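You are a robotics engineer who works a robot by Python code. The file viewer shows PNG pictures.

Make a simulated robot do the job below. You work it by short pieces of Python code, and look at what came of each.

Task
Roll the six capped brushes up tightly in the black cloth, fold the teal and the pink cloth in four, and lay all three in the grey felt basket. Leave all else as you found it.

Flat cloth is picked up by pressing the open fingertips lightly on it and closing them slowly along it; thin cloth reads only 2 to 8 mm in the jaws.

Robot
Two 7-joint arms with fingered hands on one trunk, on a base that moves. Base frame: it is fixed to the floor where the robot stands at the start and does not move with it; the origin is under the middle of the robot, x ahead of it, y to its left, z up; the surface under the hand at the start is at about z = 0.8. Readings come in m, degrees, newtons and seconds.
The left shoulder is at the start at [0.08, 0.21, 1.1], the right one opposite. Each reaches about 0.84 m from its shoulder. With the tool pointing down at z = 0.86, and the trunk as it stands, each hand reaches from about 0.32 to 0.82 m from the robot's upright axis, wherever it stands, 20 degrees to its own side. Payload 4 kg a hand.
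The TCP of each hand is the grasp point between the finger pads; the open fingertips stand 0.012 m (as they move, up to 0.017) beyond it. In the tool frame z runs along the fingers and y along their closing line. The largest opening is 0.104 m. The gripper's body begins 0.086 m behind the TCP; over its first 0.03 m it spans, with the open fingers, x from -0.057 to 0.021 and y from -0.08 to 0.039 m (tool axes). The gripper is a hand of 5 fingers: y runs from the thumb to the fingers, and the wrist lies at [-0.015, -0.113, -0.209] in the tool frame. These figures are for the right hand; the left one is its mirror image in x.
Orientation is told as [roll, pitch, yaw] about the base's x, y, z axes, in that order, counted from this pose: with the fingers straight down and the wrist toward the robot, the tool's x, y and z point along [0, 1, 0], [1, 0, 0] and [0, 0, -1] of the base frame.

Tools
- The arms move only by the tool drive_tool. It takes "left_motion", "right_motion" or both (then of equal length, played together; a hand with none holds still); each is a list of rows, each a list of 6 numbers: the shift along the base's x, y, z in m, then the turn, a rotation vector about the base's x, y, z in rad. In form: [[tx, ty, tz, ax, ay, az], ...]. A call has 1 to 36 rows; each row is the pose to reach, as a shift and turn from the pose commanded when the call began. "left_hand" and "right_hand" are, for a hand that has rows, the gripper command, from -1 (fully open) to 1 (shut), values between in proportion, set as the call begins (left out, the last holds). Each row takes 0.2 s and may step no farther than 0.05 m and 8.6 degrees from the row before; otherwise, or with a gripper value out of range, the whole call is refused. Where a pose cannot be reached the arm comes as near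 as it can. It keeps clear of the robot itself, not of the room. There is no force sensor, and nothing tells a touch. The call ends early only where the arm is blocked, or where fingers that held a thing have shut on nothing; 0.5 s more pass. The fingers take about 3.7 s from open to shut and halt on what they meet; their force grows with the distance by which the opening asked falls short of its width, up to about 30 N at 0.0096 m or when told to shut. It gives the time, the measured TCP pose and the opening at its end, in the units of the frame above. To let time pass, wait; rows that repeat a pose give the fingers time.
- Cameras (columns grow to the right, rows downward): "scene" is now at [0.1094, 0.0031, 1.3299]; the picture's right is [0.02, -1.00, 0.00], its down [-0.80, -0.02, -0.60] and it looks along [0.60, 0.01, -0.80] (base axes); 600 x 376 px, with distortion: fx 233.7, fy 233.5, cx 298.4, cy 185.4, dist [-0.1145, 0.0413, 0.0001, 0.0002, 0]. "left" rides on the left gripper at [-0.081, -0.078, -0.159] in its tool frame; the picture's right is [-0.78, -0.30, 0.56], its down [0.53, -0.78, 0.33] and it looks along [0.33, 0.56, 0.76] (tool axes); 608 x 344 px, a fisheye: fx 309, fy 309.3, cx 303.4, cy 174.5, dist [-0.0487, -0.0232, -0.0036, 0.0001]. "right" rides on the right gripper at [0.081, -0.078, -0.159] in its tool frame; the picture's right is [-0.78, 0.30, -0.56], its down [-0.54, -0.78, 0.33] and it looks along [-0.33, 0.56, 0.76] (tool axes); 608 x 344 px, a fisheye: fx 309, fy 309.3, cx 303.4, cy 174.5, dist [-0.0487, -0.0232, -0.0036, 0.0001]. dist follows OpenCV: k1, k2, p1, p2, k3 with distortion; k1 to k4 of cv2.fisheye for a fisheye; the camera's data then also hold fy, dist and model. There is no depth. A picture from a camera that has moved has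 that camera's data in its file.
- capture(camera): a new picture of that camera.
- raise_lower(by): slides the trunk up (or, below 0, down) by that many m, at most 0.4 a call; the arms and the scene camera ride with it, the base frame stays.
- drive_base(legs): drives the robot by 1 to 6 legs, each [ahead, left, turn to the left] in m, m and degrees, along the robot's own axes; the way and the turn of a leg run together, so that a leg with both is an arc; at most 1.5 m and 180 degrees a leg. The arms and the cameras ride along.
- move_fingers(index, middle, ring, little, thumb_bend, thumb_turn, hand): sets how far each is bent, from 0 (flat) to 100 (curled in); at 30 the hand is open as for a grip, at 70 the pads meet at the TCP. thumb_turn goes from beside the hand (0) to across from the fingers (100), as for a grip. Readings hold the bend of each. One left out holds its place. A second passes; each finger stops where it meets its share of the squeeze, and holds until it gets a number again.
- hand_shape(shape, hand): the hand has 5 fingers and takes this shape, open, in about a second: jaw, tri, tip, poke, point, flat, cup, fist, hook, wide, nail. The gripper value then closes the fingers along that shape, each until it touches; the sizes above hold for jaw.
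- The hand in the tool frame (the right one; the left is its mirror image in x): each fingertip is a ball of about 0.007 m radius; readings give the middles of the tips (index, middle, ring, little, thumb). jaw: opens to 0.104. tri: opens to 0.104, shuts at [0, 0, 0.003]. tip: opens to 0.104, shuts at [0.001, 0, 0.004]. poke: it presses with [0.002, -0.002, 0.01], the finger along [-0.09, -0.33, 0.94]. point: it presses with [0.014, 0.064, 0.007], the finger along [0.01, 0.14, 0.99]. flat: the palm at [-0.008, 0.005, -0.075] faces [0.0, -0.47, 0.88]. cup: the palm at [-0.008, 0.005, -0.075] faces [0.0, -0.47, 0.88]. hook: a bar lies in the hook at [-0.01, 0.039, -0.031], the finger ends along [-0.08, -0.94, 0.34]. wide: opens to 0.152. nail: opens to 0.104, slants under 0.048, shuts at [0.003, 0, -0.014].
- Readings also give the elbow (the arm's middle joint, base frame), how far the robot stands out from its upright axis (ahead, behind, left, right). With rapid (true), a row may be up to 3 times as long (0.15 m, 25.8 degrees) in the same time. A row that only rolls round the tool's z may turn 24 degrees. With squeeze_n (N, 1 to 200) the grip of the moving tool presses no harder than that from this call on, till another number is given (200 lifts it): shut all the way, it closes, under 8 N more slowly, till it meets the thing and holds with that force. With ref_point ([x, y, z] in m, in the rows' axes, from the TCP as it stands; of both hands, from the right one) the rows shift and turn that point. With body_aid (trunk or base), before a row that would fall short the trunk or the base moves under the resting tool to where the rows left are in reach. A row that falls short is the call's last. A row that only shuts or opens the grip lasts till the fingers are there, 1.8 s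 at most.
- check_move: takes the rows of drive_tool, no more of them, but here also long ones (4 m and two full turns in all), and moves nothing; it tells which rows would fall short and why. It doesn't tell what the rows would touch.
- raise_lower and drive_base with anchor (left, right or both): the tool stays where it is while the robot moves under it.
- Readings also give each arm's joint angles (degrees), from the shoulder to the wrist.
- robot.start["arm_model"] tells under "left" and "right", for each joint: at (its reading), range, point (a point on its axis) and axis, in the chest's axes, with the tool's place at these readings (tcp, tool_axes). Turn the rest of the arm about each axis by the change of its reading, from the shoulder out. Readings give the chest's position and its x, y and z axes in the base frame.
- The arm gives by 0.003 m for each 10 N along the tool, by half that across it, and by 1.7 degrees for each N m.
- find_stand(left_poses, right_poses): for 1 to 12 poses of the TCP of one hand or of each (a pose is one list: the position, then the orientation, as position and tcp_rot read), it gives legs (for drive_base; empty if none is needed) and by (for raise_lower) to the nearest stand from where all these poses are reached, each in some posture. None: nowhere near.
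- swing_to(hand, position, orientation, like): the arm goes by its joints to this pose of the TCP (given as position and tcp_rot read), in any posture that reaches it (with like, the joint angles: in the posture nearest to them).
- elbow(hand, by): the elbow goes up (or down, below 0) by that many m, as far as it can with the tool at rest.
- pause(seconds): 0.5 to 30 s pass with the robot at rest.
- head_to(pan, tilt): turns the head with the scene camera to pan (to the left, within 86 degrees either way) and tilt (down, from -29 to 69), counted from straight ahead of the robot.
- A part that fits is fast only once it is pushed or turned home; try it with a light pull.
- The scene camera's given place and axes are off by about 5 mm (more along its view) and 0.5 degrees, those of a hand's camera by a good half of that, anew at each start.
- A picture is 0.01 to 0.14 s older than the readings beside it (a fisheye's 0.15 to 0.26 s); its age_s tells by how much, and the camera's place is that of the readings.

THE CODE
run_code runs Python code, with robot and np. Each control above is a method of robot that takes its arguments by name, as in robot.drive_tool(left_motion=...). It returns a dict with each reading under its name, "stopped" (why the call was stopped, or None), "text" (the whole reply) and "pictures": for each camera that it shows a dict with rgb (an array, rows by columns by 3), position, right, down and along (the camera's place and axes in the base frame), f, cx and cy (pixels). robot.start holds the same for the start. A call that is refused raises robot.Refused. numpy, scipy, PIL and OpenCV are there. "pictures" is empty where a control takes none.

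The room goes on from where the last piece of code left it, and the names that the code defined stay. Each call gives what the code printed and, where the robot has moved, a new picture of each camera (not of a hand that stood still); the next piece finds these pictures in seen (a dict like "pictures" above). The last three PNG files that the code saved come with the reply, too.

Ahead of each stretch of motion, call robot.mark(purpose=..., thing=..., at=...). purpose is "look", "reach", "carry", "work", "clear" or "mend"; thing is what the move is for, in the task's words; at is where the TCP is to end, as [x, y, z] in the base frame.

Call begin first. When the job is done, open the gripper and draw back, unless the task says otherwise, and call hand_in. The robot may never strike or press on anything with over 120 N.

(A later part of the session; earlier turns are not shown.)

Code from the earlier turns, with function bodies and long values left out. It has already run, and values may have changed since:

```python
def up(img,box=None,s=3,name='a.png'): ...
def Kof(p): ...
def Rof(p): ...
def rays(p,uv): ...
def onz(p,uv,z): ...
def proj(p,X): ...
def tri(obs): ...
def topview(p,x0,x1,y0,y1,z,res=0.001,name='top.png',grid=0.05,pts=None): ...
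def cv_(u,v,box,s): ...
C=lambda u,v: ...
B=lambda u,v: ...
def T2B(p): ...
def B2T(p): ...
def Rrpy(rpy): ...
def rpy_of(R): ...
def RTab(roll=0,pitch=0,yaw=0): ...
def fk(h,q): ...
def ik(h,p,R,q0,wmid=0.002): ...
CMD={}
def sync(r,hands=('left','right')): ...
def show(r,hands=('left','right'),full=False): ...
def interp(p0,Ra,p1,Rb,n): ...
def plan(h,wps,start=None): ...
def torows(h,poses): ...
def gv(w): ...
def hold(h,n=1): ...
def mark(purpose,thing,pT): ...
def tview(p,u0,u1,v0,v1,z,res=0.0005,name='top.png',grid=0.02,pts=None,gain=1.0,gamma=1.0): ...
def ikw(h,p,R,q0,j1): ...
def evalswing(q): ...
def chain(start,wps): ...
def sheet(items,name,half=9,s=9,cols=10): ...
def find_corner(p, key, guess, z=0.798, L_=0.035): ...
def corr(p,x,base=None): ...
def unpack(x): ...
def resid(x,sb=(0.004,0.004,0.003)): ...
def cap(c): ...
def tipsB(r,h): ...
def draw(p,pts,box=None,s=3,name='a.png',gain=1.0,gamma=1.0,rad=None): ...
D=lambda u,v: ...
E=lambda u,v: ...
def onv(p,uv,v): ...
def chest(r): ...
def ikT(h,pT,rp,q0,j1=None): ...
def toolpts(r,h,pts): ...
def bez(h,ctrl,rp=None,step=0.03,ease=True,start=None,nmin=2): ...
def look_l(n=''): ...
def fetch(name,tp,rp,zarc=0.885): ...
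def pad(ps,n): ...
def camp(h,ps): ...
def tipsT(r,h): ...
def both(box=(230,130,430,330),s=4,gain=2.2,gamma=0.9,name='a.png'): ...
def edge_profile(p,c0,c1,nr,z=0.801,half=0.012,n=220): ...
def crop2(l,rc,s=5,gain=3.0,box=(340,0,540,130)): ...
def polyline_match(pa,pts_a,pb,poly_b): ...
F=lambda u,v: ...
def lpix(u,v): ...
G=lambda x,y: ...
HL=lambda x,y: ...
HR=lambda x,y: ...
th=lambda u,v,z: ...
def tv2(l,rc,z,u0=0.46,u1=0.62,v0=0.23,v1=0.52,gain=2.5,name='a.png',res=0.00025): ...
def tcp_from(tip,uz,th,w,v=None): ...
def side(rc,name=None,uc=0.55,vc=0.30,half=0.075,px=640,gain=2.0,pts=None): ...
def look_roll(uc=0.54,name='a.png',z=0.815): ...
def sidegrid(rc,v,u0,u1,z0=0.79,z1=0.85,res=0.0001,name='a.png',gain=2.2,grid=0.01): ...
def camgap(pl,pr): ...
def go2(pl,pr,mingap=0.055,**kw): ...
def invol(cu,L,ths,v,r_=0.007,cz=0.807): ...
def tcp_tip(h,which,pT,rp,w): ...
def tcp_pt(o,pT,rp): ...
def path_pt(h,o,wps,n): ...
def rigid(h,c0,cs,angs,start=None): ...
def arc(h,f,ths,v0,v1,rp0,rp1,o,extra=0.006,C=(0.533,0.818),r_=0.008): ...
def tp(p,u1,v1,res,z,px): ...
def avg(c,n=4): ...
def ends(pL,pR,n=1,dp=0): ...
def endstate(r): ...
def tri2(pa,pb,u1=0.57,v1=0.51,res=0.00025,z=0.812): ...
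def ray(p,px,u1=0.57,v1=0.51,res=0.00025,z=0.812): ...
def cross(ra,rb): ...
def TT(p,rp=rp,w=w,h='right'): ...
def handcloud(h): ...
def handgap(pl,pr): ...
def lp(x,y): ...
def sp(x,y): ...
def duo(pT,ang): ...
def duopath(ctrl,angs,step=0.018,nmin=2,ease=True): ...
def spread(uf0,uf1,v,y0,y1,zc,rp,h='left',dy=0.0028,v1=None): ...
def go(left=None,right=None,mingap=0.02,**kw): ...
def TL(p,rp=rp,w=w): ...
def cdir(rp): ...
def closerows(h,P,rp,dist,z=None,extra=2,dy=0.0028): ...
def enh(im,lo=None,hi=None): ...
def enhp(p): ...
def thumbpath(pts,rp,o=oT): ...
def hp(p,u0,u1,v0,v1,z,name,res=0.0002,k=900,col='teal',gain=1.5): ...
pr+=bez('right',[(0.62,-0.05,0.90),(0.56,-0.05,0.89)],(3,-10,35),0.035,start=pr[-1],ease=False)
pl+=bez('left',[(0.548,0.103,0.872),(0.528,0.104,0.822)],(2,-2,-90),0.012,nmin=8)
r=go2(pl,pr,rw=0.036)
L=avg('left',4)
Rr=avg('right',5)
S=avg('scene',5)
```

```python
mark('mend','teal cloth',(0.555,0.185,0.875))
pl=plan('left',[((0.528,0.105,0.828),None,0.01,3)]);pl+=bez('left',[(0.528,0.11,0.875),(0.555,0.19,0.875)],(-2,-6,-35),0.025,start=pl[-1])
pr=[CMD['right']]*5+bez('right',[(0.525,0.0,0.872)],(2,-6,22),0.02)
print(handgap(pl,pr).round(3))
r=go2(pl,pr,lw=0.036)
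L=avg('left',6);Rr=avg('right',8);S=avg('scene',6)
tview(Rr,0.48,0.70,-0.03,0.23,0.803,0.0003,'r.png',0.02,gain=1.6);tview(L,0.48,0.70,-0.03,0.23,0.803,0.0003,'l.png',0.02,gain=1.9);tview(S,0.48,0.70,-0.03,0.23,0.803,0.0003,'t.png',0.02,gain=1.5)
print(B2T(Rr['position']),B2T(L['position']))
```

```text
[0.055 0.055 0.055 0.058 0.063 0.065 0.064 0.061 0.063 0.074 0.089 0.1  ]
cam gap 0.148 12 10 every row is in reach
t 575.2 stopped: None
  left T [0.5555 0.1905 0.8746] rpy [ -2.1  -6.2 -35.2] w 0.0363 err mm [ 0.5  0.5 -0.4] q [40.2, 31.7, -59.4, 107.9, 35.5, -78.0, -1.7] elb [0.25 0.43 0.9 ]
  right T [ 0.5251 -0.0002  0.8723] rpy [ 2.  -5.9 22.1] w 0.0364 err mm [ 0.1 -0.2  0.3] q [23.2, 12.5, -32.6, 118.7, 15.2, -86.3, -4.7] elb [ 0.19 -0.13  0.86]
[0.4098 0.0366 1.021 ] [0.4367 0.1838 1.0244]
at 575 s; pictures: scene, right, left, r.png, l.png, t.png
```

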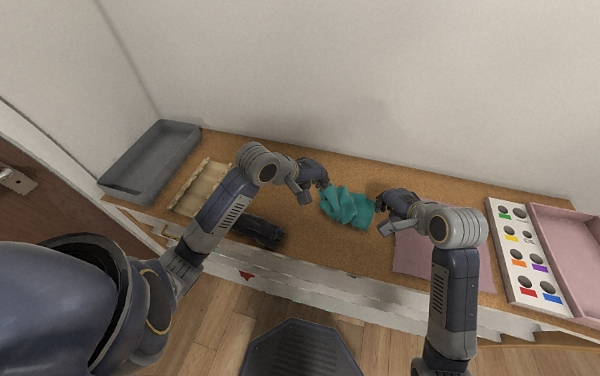

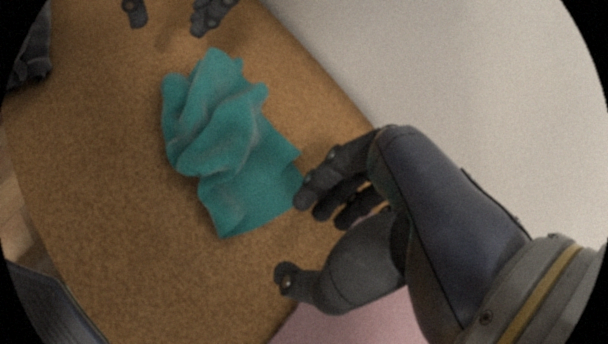

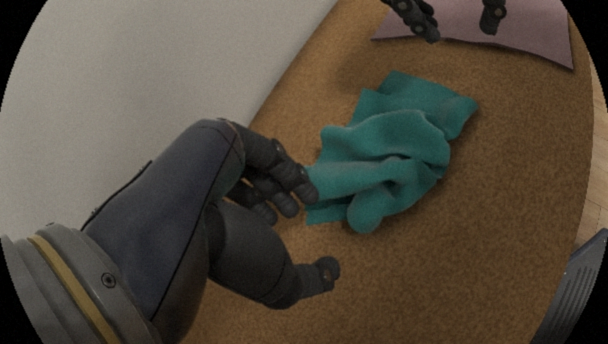

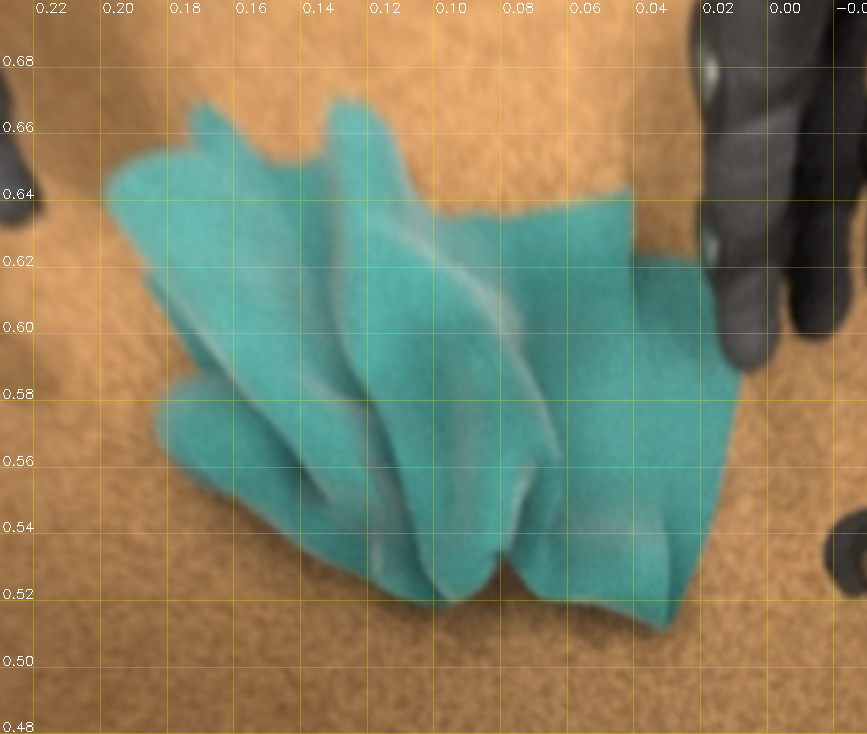

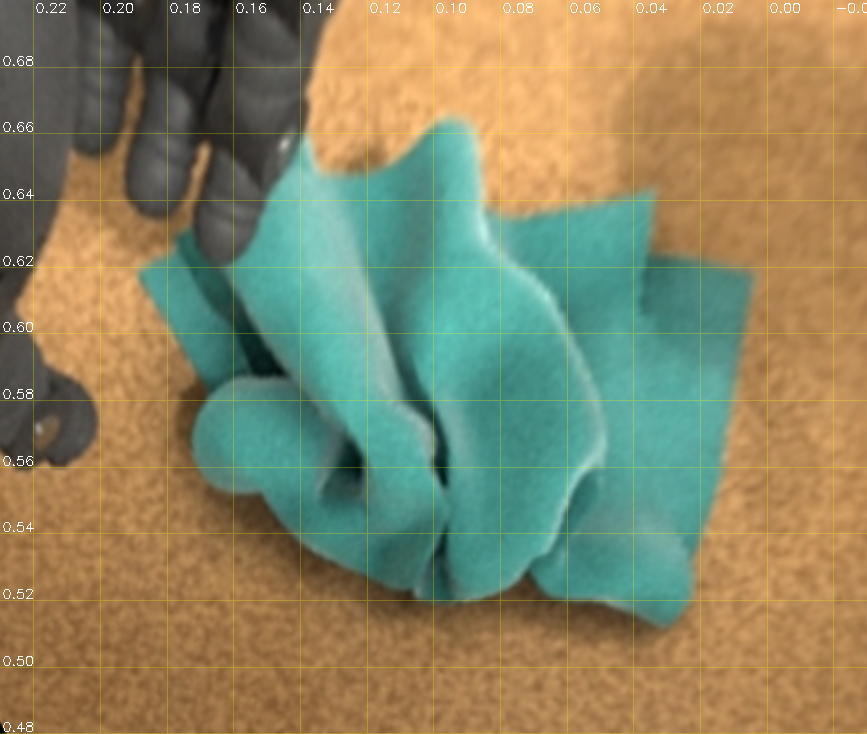

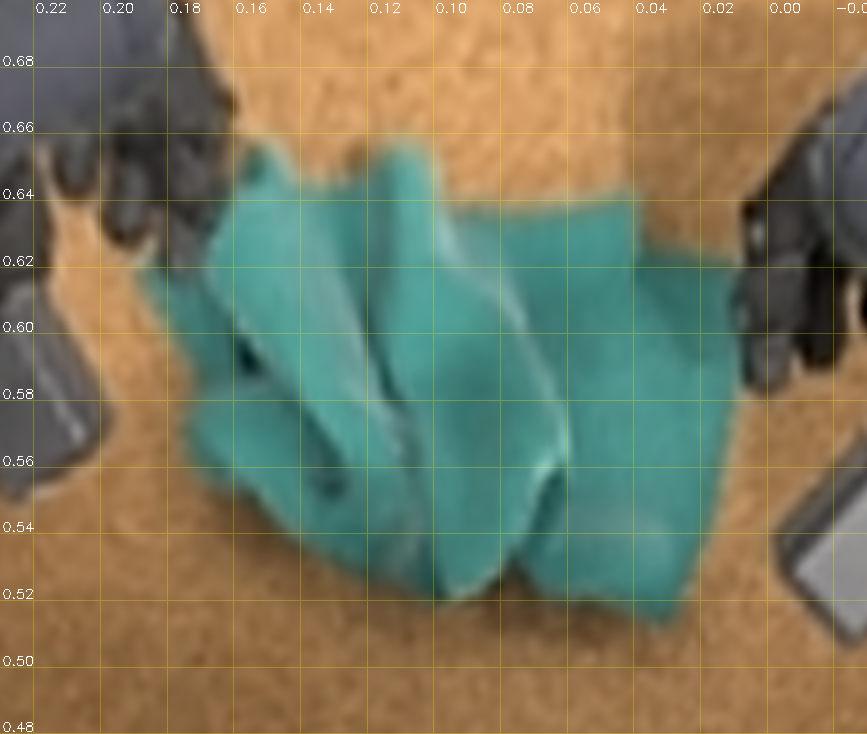

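```python
w=0.026;rpr=(1,-1.8,10)
PR=np.array(tcp_tip('right','t',(0.5025,0.044,0.805),rpr,w));PR[2]=0.8116
print(PR)
pr=bez('right',[PR+[0,-0.01,0.05],PR+[0,0,0.016]],rpr,0.02);pr+=plan('right',[(PR,None,0.006)],start=pr[-1])
pl=bez('left',[(0.56,0.20,0.875)],(-3,-5,-32),0.02)
print(handgap(pl,pr).round(3))
mark('reach','teal cloth',PR)
r=go2(pl,pr,rw=w,lw=0.031)
Rr=avg('right',3);side(Rr,'a.png',0.525,0.047,0.055,600,1.7)
pr=closerows('right',PR,rpr,0.006,None,extra=4)
r=go(right=pr,rw=0,squeeze_n=18,full=True)
Q=B2T(pr[-1][0])
pr=plan('right',[(Q+[0,0,0.006],None,0.003),(Q+[-0.004,-0.006,0.02],None,0.008)])
r=go(right=pr,full=True)
L=avg('left',4);Rr=avg('right',4)
side(Rr,'r.png',0.53,0.05,0.07,700,1.7);side(L,'l.png',0.55,0.09,0.11,800,1.9)
```

```text
[0.5231 0.0476 0.8116]
[0.093 0.076 0.057 0.046 0.043 0.046 0.049 0.052]
cam gap 0.091 2 8 every row is in reach
t 577.1 stopped: None
  left T [0.5599 0.2006 0.875 ] rpy [ -3.   -5.  -31.9] w 0.0291 err mm [-0.1  0.6  0. ] q [39.9, 32.5, -58.1, 107.2, 35.0, -79.3, 0.9] elb [0.25 0.43 0.9 ]
  right T [0.5233 0.0475 0.813 ] rpy [ 0.8 -2.1 10.3] w 0.025 err mm [ 0.3 -0.1  1.4] q [12.3, 9.2, -38.7, 110.3, -5.1, -79.7, 17.7] elb [ 0.18 -0.12  0.86]
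t 578.8 stopped: None
  right T [0.5292 0.0488 0.8137] rpy [ 0.8 -2.2 10.3] w 0.0 err mm [0.2 0.2 2.1] q [12.0, 10.5, -38.6, 109.2, -4.6, -79.7, 18.2] elb [ 0.19 -0.12  0.86]
    tips [[0.0085, 0.0035, 0.0056], [-0.0114, 0.0041, 0.0043], [-0.0276, 0.0004, 0.0018], [-0.0422, 0.0002, -0.0127], [0.0001, -0.0078, 0.0027]] [69.0, 71.0, 72.0, 72.0, 70.0, 100.0]
t 579.9 stopped: None
  right T [0.5251 0.0424 0.8314] rpy [ 0.9 -2.  10.3] w 0.0 err mm [ 0.1 -0.2 -0.2] q [12.2, 11.8, -38.0, 112.2, -3.3, -83.7, 17.4] elb [ 0.2  -0.12  0.86]
    tips [[0.0095, 0.0042, 0.0048], [-0.012, 0.0035, 0.0043], [-0.0276, 0.0004, 0.0018], [-0.0422, 0.0002, -0.0127], [0.0003, -0.0068, 0.0037]] [69.0, 71.0, 72.0, 72.0, 70.0, 100.0]
at 580 s; pictures: scene, right, left, a.png, r.png, l.png
```

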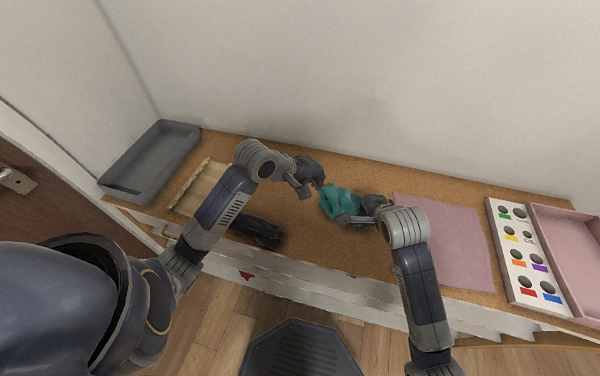

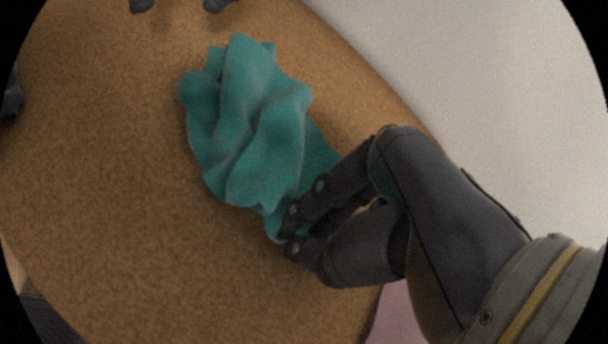

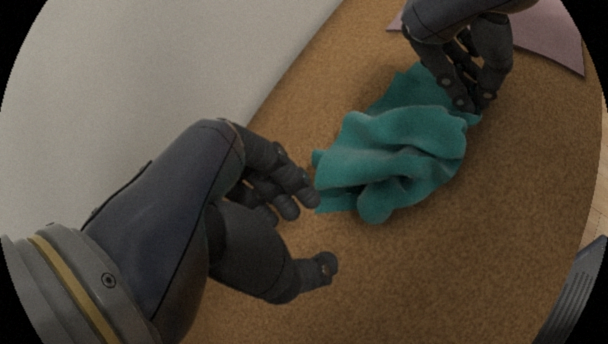

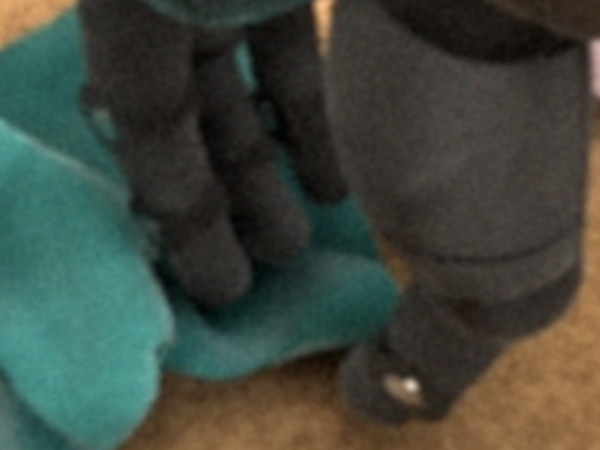

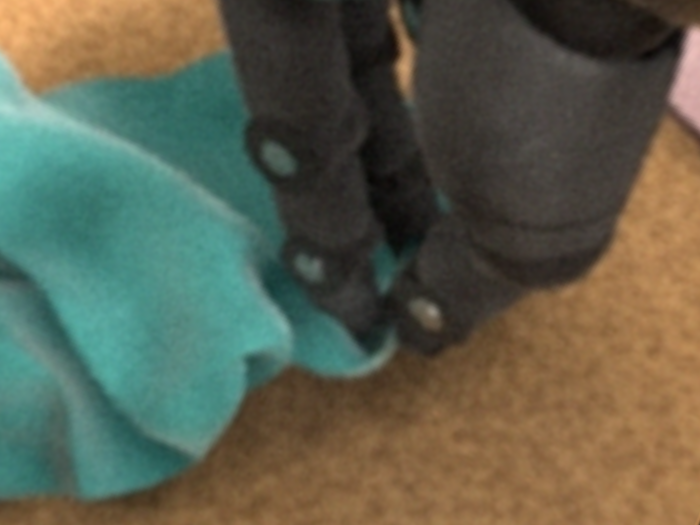

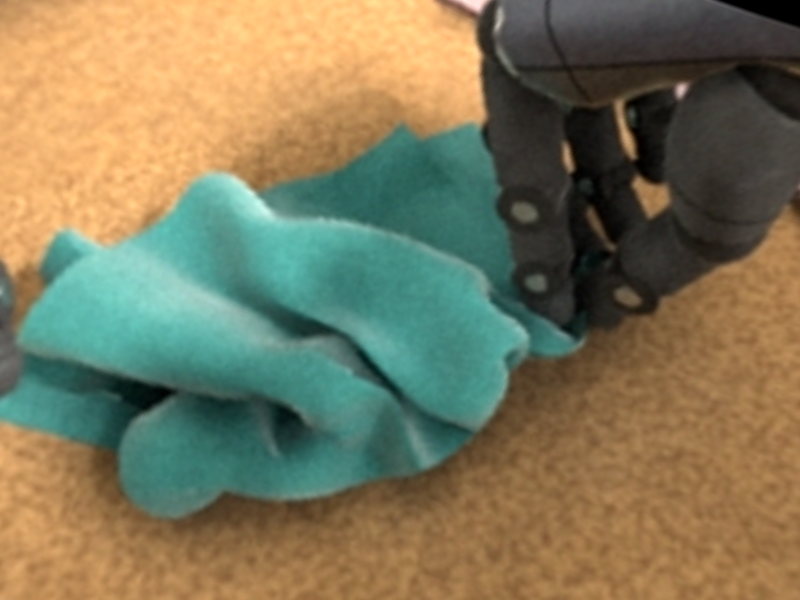

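```python
rpr=(3,-3,20)
pr=bez('right',[(0.505,-0.003,0.836)],rpr,0.012)
rpl=(-2,-2,-16)
pl=bez('left',[(0.562,0.165,0.862)],rpl,0.012)
print(handgap(pl,pr).round(3))
mark('mend','teal cloth',(0.505,-0.003,0.836))
r=go2(pl,pr)
L=avg('left',6);Rr=avg('right',8)
tview(Rr,0.48,0.70,-0.03,0.23,0.803,0.0003,'r.png',0.02,gain=1.6);tview(L,0.48,0.70,-0.03,0.23,0.803,0.0003,'l.png',0.02,gain=1.9)
side(Rr,'a.png',0.56,0.14,0.07,700,1.7)
print(B2T(Rr['position']),B2T(L['position']))
```

```text
[0.042 0.04  0.039 0.042 0.049 0.056]
cam gap 0.087 5 6 every row is in reach
t 581.6 stopped: None
  left T [0.5623 0.1649 0.8622] rpy [ -2.1  -2.  -16. ] w 0.0291 err mm [ 0.3 -0.1  0.2] q [27.6, 33.4, -60.0, 105.9, 16.7, -83.7, 26.3] elb [0.28 0.41 0.9 ]
  right T [ 0.5054 -0.0029  0.8364] rpy [ 3.2 -3.1 20. ] w 0.0 err mm [0.4 0.1 0.4] q [22.8, 4.9, -31.1, 118.4, 11.8, -83.2, -6.6] elb [ 0.16 -0.12  0.86]
[0.3999 0.0377 0.9911] [0.4628 0.1165 1.0184]
at 582 s; pictures: scene, right, left, r.png, l.png, a.png
```

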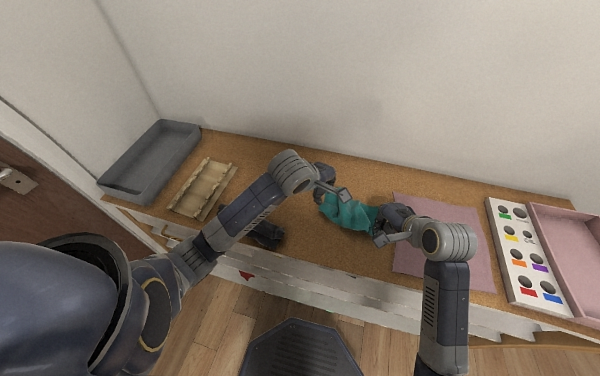

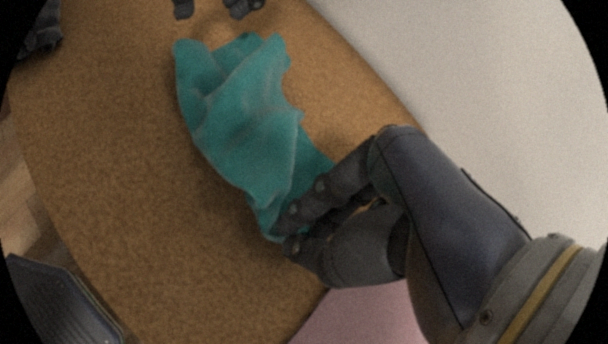

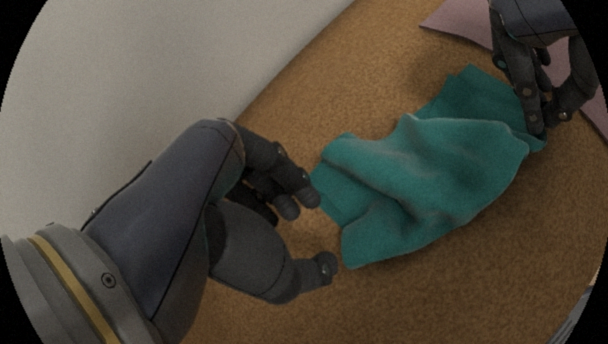

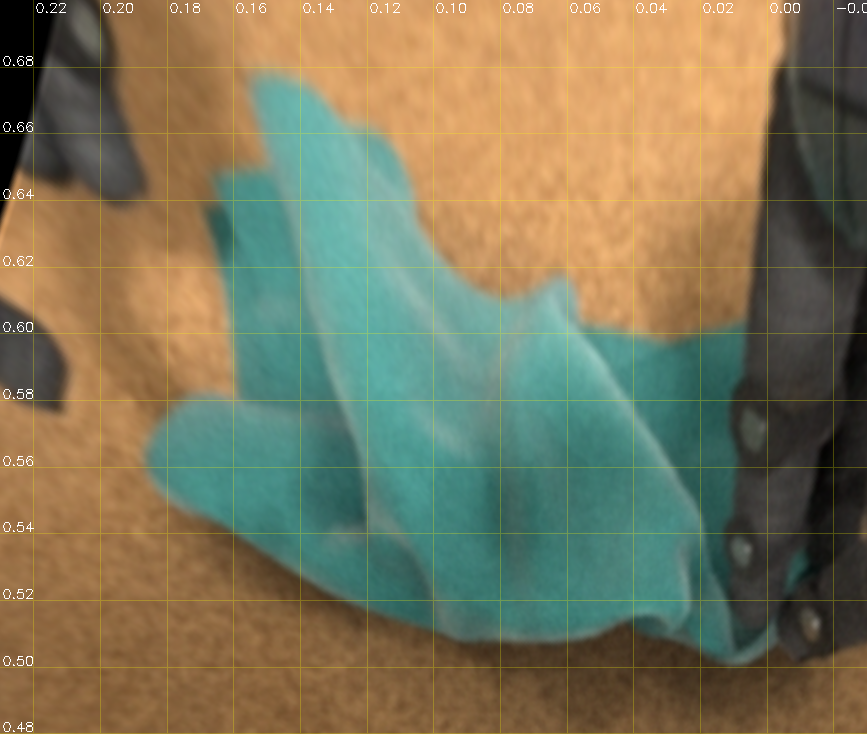

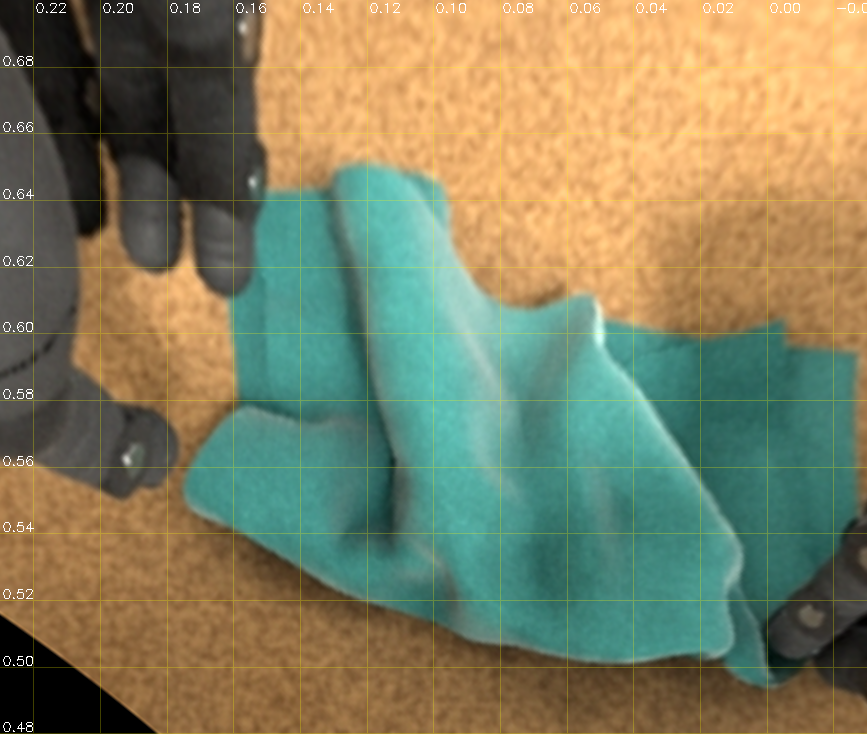

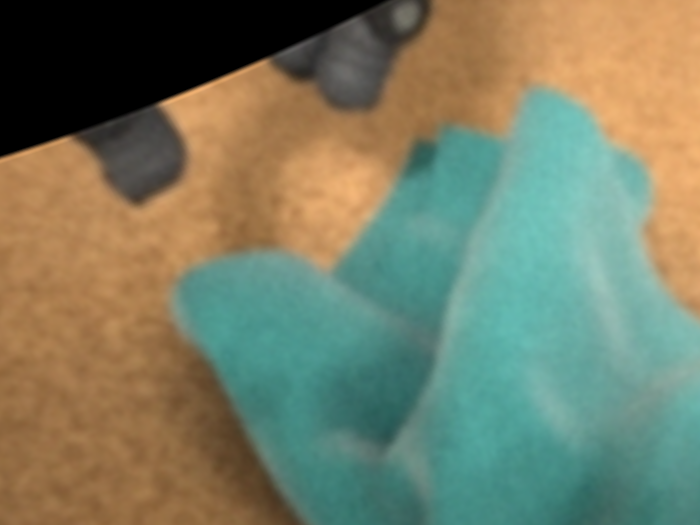

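```python
w=0.036;rpl=(-2,-12,-24)
PL=np.array(tcp_tip('left','t',(0.5255,0.159,0.8098),rpl,w));print(PL)
pl=bez('left',[PL+[0,0,0.03],PL],rpl,0.012,nmin=5)
print(handgap(pl,[CMD['right']]).round(3),camgap(pl,[CMD['right']]))
mark('reach','teal cloth',PL)
r=go(left=pl,lw=w)
L=avg('left',2);Rr=avg('right',3);side(Rr,'a.png',0.55,0.145,0.06,600,1.7)
r=go(left=hold('left',8),lw=0,squeeze_n=18,full=True)
pl=plan('left',[(PL+[0,0,0.005],None,0.003),(PL+[-0.008,0.014,0.022],None,0.008)])
r=go(left=pl,full=True)
L=avg('left',4);Rr=avg('right',4)
side(Rr,'r.png',0.55,0.11,0.11,800,1.7);side(L,'l.png',0.55,0.11,0.11,800,1.9)
```

```text
[0.5482 0.149  0.8181]
[0.051 0.044 0.04  0.041 0.045 0.05 ] 0.08728781597337684
t 583.2 stopped: None
  left T [0.5481 0.1493 0.8182] rpy [ -2.1 -11.9 -24. ] w 0.0337 err mm [-0.2  0.3  0.1] q [42.8, 14.5, -69.8, 107.7, 10.2, -63.3, 8.2] elb [0.19 0.38 0.87]
t 586.5 stopped: None
  left T [0.5479 0.1491 0.8179] rpy [ -2.2 -11.8 -24. ] w 0.0 err mm [-0.3  0.1 -0.2] q [42.8, 14.5, -69.8, 107.6, 10.2, -63.3, 8.3] elb [0.19 0.38 0.87]
    tips [[-0.0037, 0.003, 0.004], [0.0112, 0.0012, 0.0036], [0.0269, 0.0001, 0.0003], [0.0423, 0.002, -0.0123], [0.0024, -0.009, 0.0038]] [69.0, 71.0, 72.0, 72.0, 70.0, 100.0]
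t 587.9 stopped: None
  left T [0.5402 0.1629 0.84  ] rpy [ -2.2 -11.9 -24. ] w 0.0 err mm [-0.  -0.1 -0.1] q [46.0, 15.4, -70.5, 112.2, 12.6, -67.6, 7.1] elb [0.19 0.38 0.87]
    tips [[-0.0037, 0.003, 0.004], [0.0112, 0.0012, 0.0036], [0.0269, 0.0001, 0.0003], [0.0423, 0.002, -0.0123], [0.0024, -0.009, 0.0038]] [69.0, 71.0, 72.0, 72.0, 70.0, 100.0]
at 588 s; pictures: scene, left, a.png, r.png, l.png
```

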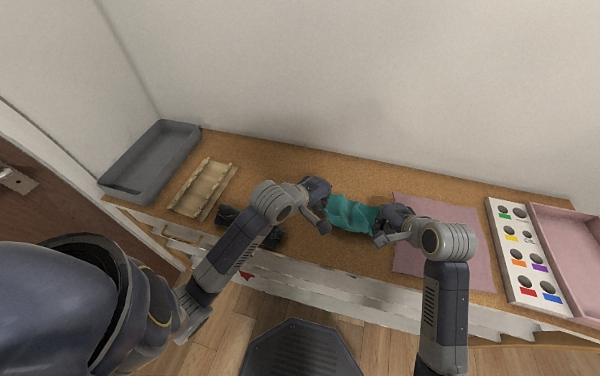

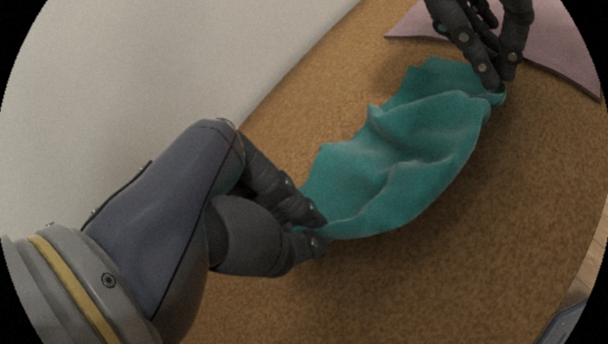

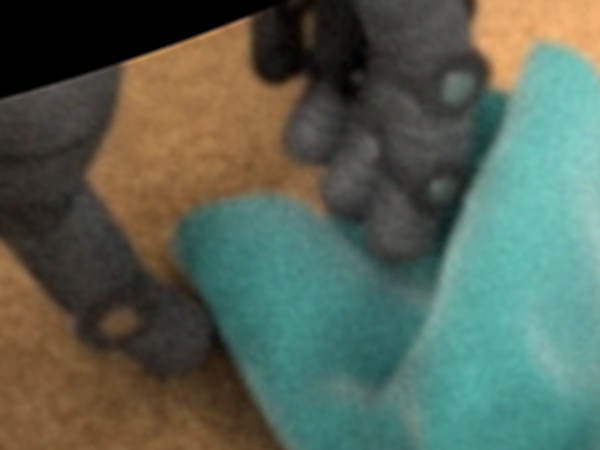

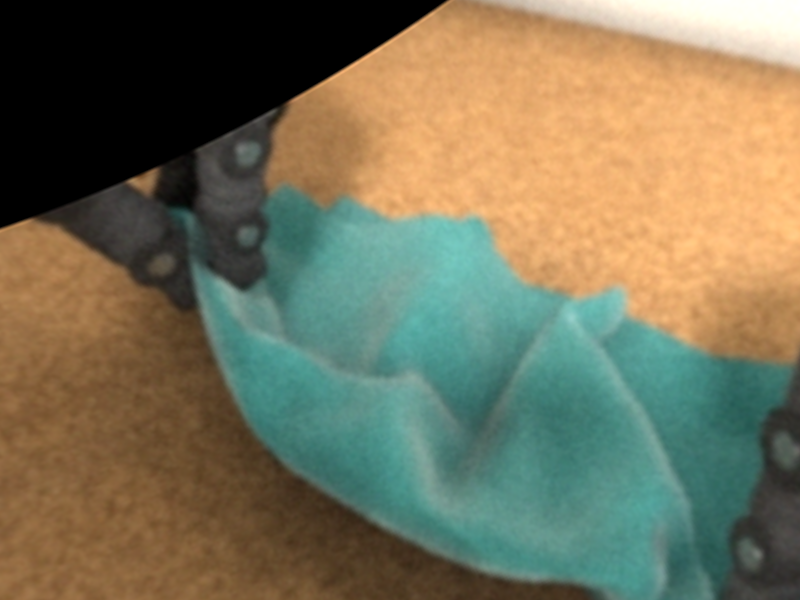

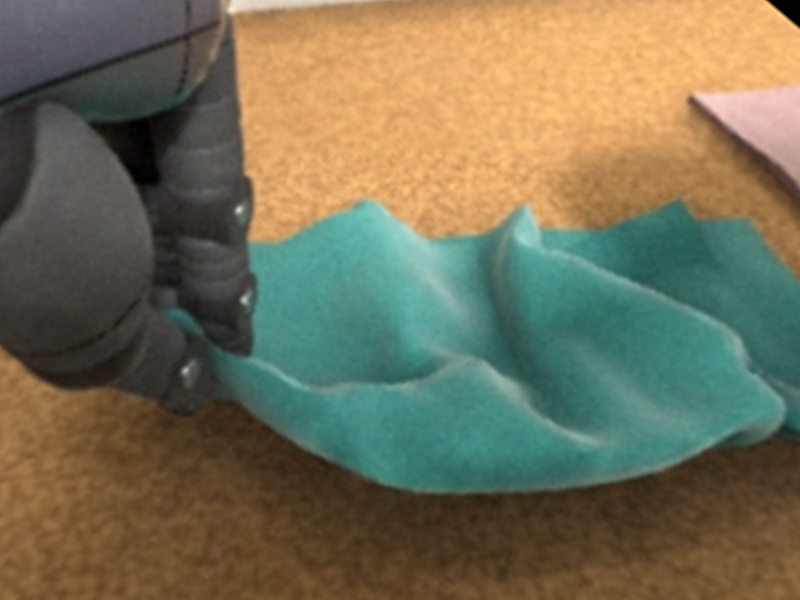

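```python
rpl=(-8,-12,-8);rpr=(8,-12,8)
pl=bez('left',[(0.54,0.19,0.875),(0.54,0.212,0.935)],rpl,0.016,nmin=8)
pr=bez('right',[(0.52,0.0,0.875),(0.536,0.003,0.935)],rpr,0.016,nmin=len(pl))
mark('mend','teal cloth',(0.54,0.212,0.935))
print(handgap(pl,pr).round(3))
r=go2(pl,pr)
L=avg('left',4);Rr=avg('right',4);S=avg('scene',5)
draw(S,None,(290,130,420,240),7,'t.png',1.5)
draw(L,None,None,2,'l.png',1.7);draw(Rr,None,None,2,'r.png',1.5)
```

```text
[0.06  0.063 0.066 0.069 0.071 0.073 0.075 0.076 0.077]
cam gap 0.107 9 9 every row is in reach
t 590.2 stopped: None
  left T [0.5397 0.2119 0.9353] rpy [ -8.1 -11.9  -7.9] w 0.0 err mm [-0.3 -0.1  0.3] q [38.8, 28.2, -57.2, 123.2, 16.3, -87.0, 26.7] elb [0.24 0.41 0.89]
  right T [0.5357 0.0026 0.935 ] rpy [  8.1 -11.9   7.9] w 0.0 err mm [-0.3 -0.4  0. ] q [19.7, 18.6, -32.2, 124.8, 9.9, -90.2, 14.9] elb [ 0.22 -0.14  0.87]
at 591 s; pictures: scene, right, left, t.png, l.png, r.png
```

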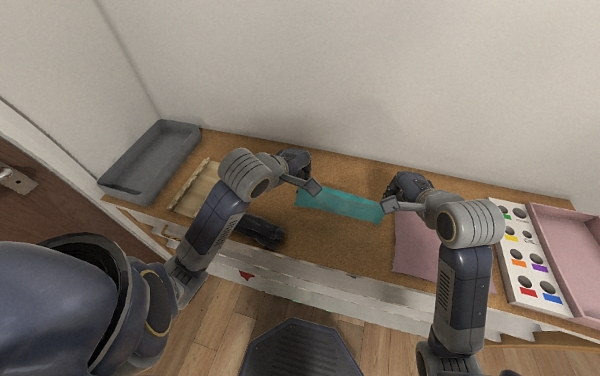

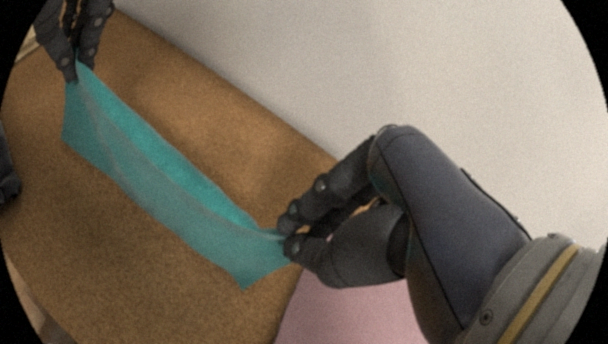

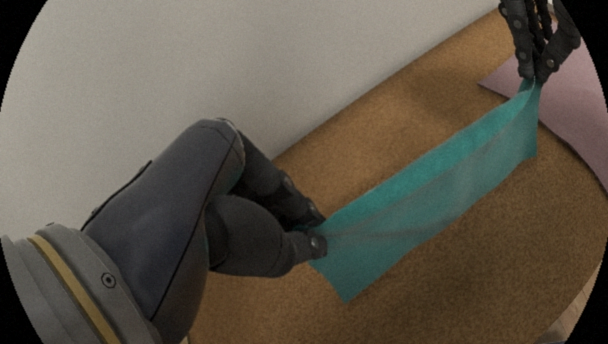

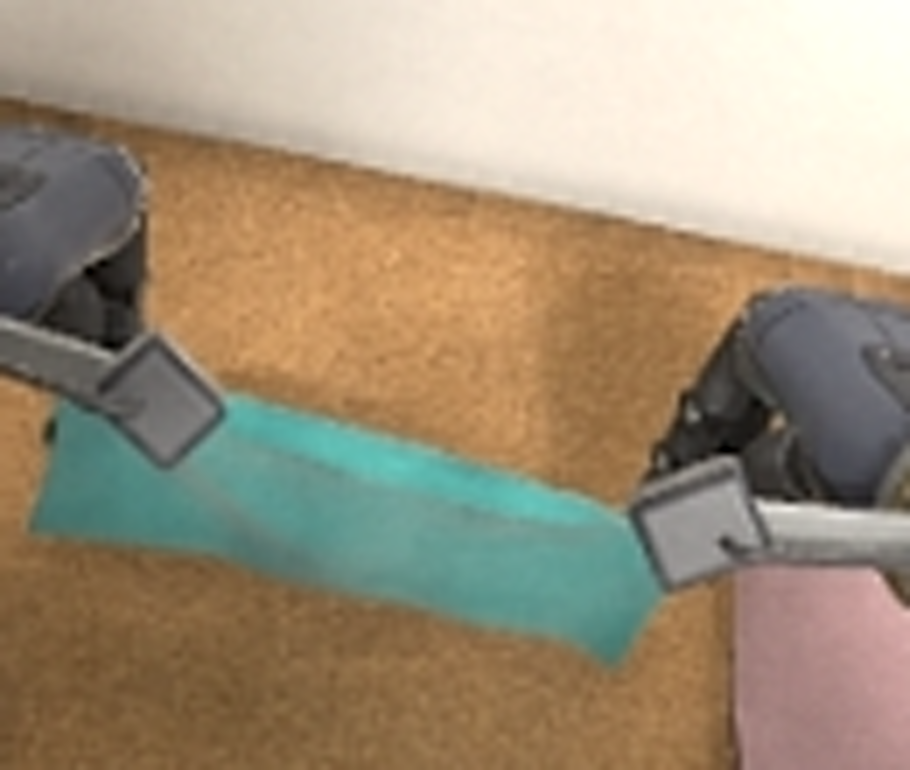

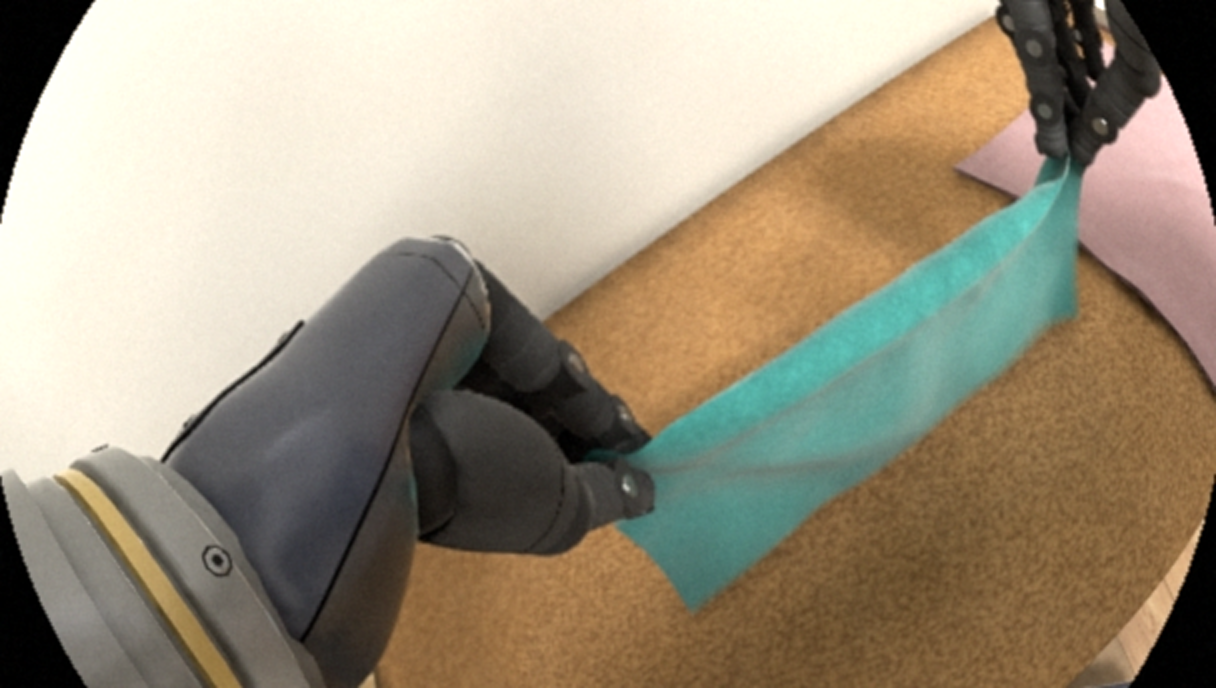

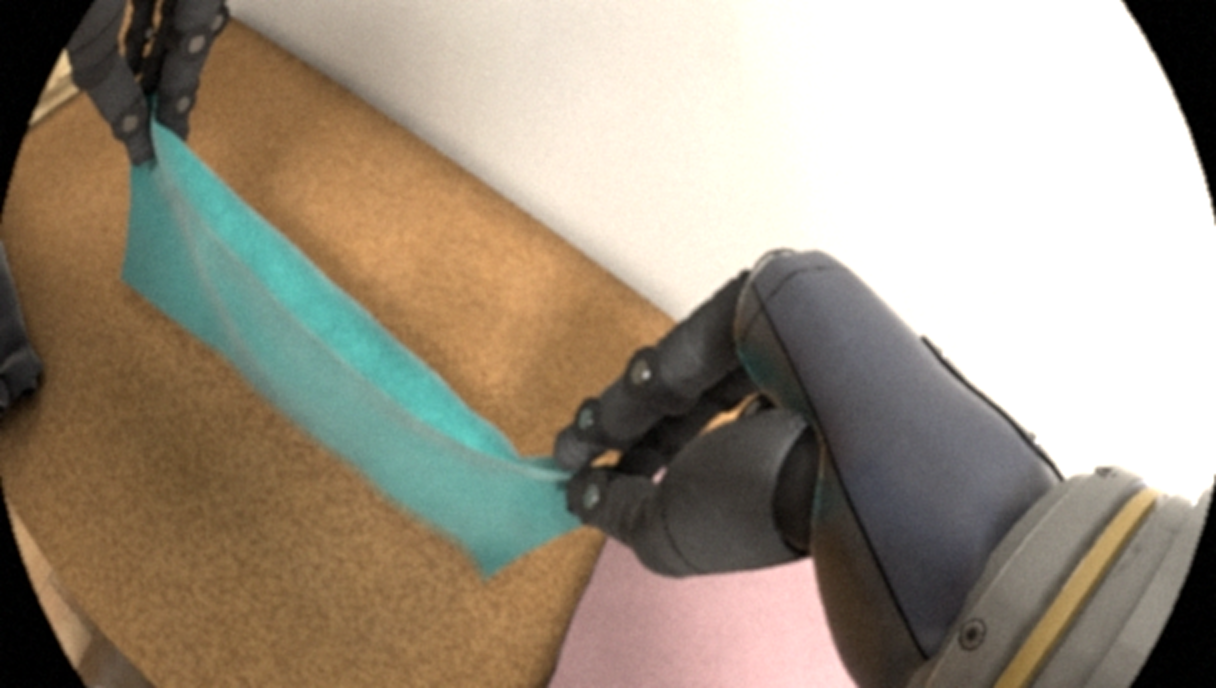

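```python
print(tri([(L,(347,304)),(Rr,(62,138))]),tri([(L,(538,158)),(Rr,(243,289))]))
print(B2T(np.array(tri([(L,(347,304)),(Rr,(62,138))])[0])),B2T(np.array(tri([(L,(538,158)),(Rr,(243,289))])[0])))
def PB(pT,rp): return [float(x) for x in T2B(pT)]+[float(x) for x in rpy_of(RTab(*rp))]
print(PB((0.5,0.1,0.9),(0,0,0)))
print(robot.find_stand(left_poses=[PB((0.372,0.212,0.905),(-8,-20,-8)),PB((0.48,0.212,0.82),(-5,20,-5)),PB((0.378,0.107,0.803),(0,-55,-15))],right_poses=[PB((0.372,0.003,0.905),(8,-20,8)),PB((0.48,0.003,0.82),(5,20,5)),PB((0.475,0.107,0.812),(0,0,90))])['text'])
```

```text
(array([0.5545, 0.1695, 0.8297]), [0.0010973267335673662, 0.0010973267335675902]) (array([ 0.5247, -0.0649,  0.8203]), [0.0021061170421128863, 0.0021061170421130503])
[0.5293 0.2367 0.8297] [0.5286 0.0005 0.8203]
[0.5085261166167936, 0.03743245541830253, 0.9, 0.0, 0.0, -7.1]
legs: []
by: 0.1
at 592 s; pictures: scene
```

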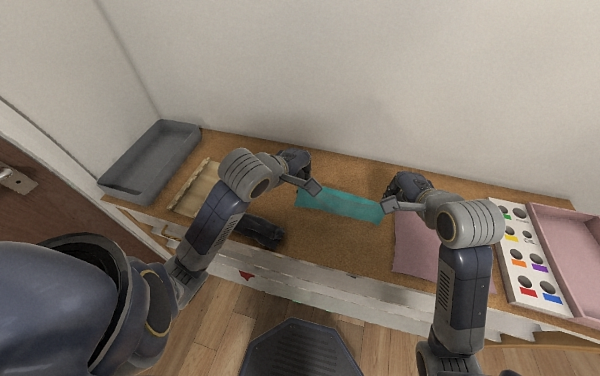

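```python
mark('carry','teal cloth',(0.39,0.212,0.935))
r=robot.drive_base(legs=[[-0.15,0,0]]);sync(r);show(r)
print(B2T(np.r_[r['robot x, y, heading'][:2],0]),r['robot x, y, heading'])
a=B2T(CMD['left'][0]);b=B2T(CMD['right'][0]);dv=(a[1]+b[1])/2-0.1075
vl=0.2125;vr=0.0015
pl=bez('left',[(0.372,vl,0.925),(0.376,vl,0.888)],(-7,-8,-8),0.014,nmin=4)
pr=bez('right',[(0.370,vr,0.925),(0.376,vr,0.895)],(7,-8,8),0.014,nmin=len(pl))
n=max(len(pl),len(pr));pl=pad(pl,n);pr=pad(pr,n)
pl+=bez('left',[(0.415,vl,0.882),(0.455,vl,0.855),(0.468,vl,0.832)],(-6,14,-5),0.016,start=pl[-1],nmin=9)
pr+=bez('right',[(0.418,vr,0.888),(0.460,vr,0.858),(0.474,vr,0.832)],(6,14,5),0.016,start=pr[-1],nmin=len(pl)-n)
mark('work','teal cloth',(0.468,vl,0.832))
print(handgap(pl,pr).round(3))
r=go2(pl,pr)
L=avg('left',4);Rr=avg('right',4);S=avg('scene',5)
tview(L,0.33,0.53,-0.05,0.27,0.802,0.0003,'l.png',0.02,gain=1.8);tview(Rr,0.33,0.53,-0.05,0.27,0.802,0.0003,'r.png',0.02,gain=1.6);tview(S,0.33,0.53,-0.05,0.27,0.802,0.0003,'t.png',0.02,gain=1.5)
print(B2T(Rr['position']),B2T(L['position']))
```

```text
t 593.9 stopped: None
  left T [0.3901 0.2108 0.9347] rpy [ -8.1 -11.9  -7.9] w 0.0 err mm [0. 0. 0.] q [38.8, 28.2, -57.2, 123.1, 16.3, -87.0, 26.6] elb [0.09 0.41 0.89]
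  right T [0.3861 0.0012 0.9345] rpy [  8.  -11.9   7.9] w 0.0 err mm [0. 0. 0.] q [19.7, 18.5, -32.2, 124.7, 9.8, -90.2, 14.8] elb [ 0.07 -0.14  0.87]
[-0.0813  0.1102  0.    ] [-0.0671, 0.1194, -6.6]
[0.076 0.075 0.073 0.071 0.07  0.068 0.065 0.062 0.058 0.054 0.051 0.047 0.044 0.041 0.04 ]
cam gap 0.090 14 15 every row is in reach
t 597.4 stopped: None
  left T [0.4678 0.2125 0.8319] rpy [-6.2 13.7 -5.1] w 0.0 err mm [-0.2 -0.  -0.1] q [22.5, 44.7, -50.4, 82.7, 29.5, -87.4, 28.5] elb [0.18 0.41 0.94]
  right T [0.4735 0.0018 0.832 ] rpy [ 6.1 13.7  5.3] w 0.0 err mm [-0.5  0.3  0. ] q [10.8, 38.2, -28.8, 82.1, 17.5, -91.4, 18.5] elb [ 0.17 -0.14  0.92]
[0.4315 0.0647 1.0087] [0.4268 0.1532 1.0094]
at 597 s; pictures: scene, right, left, l.png, r.png, t.png
```

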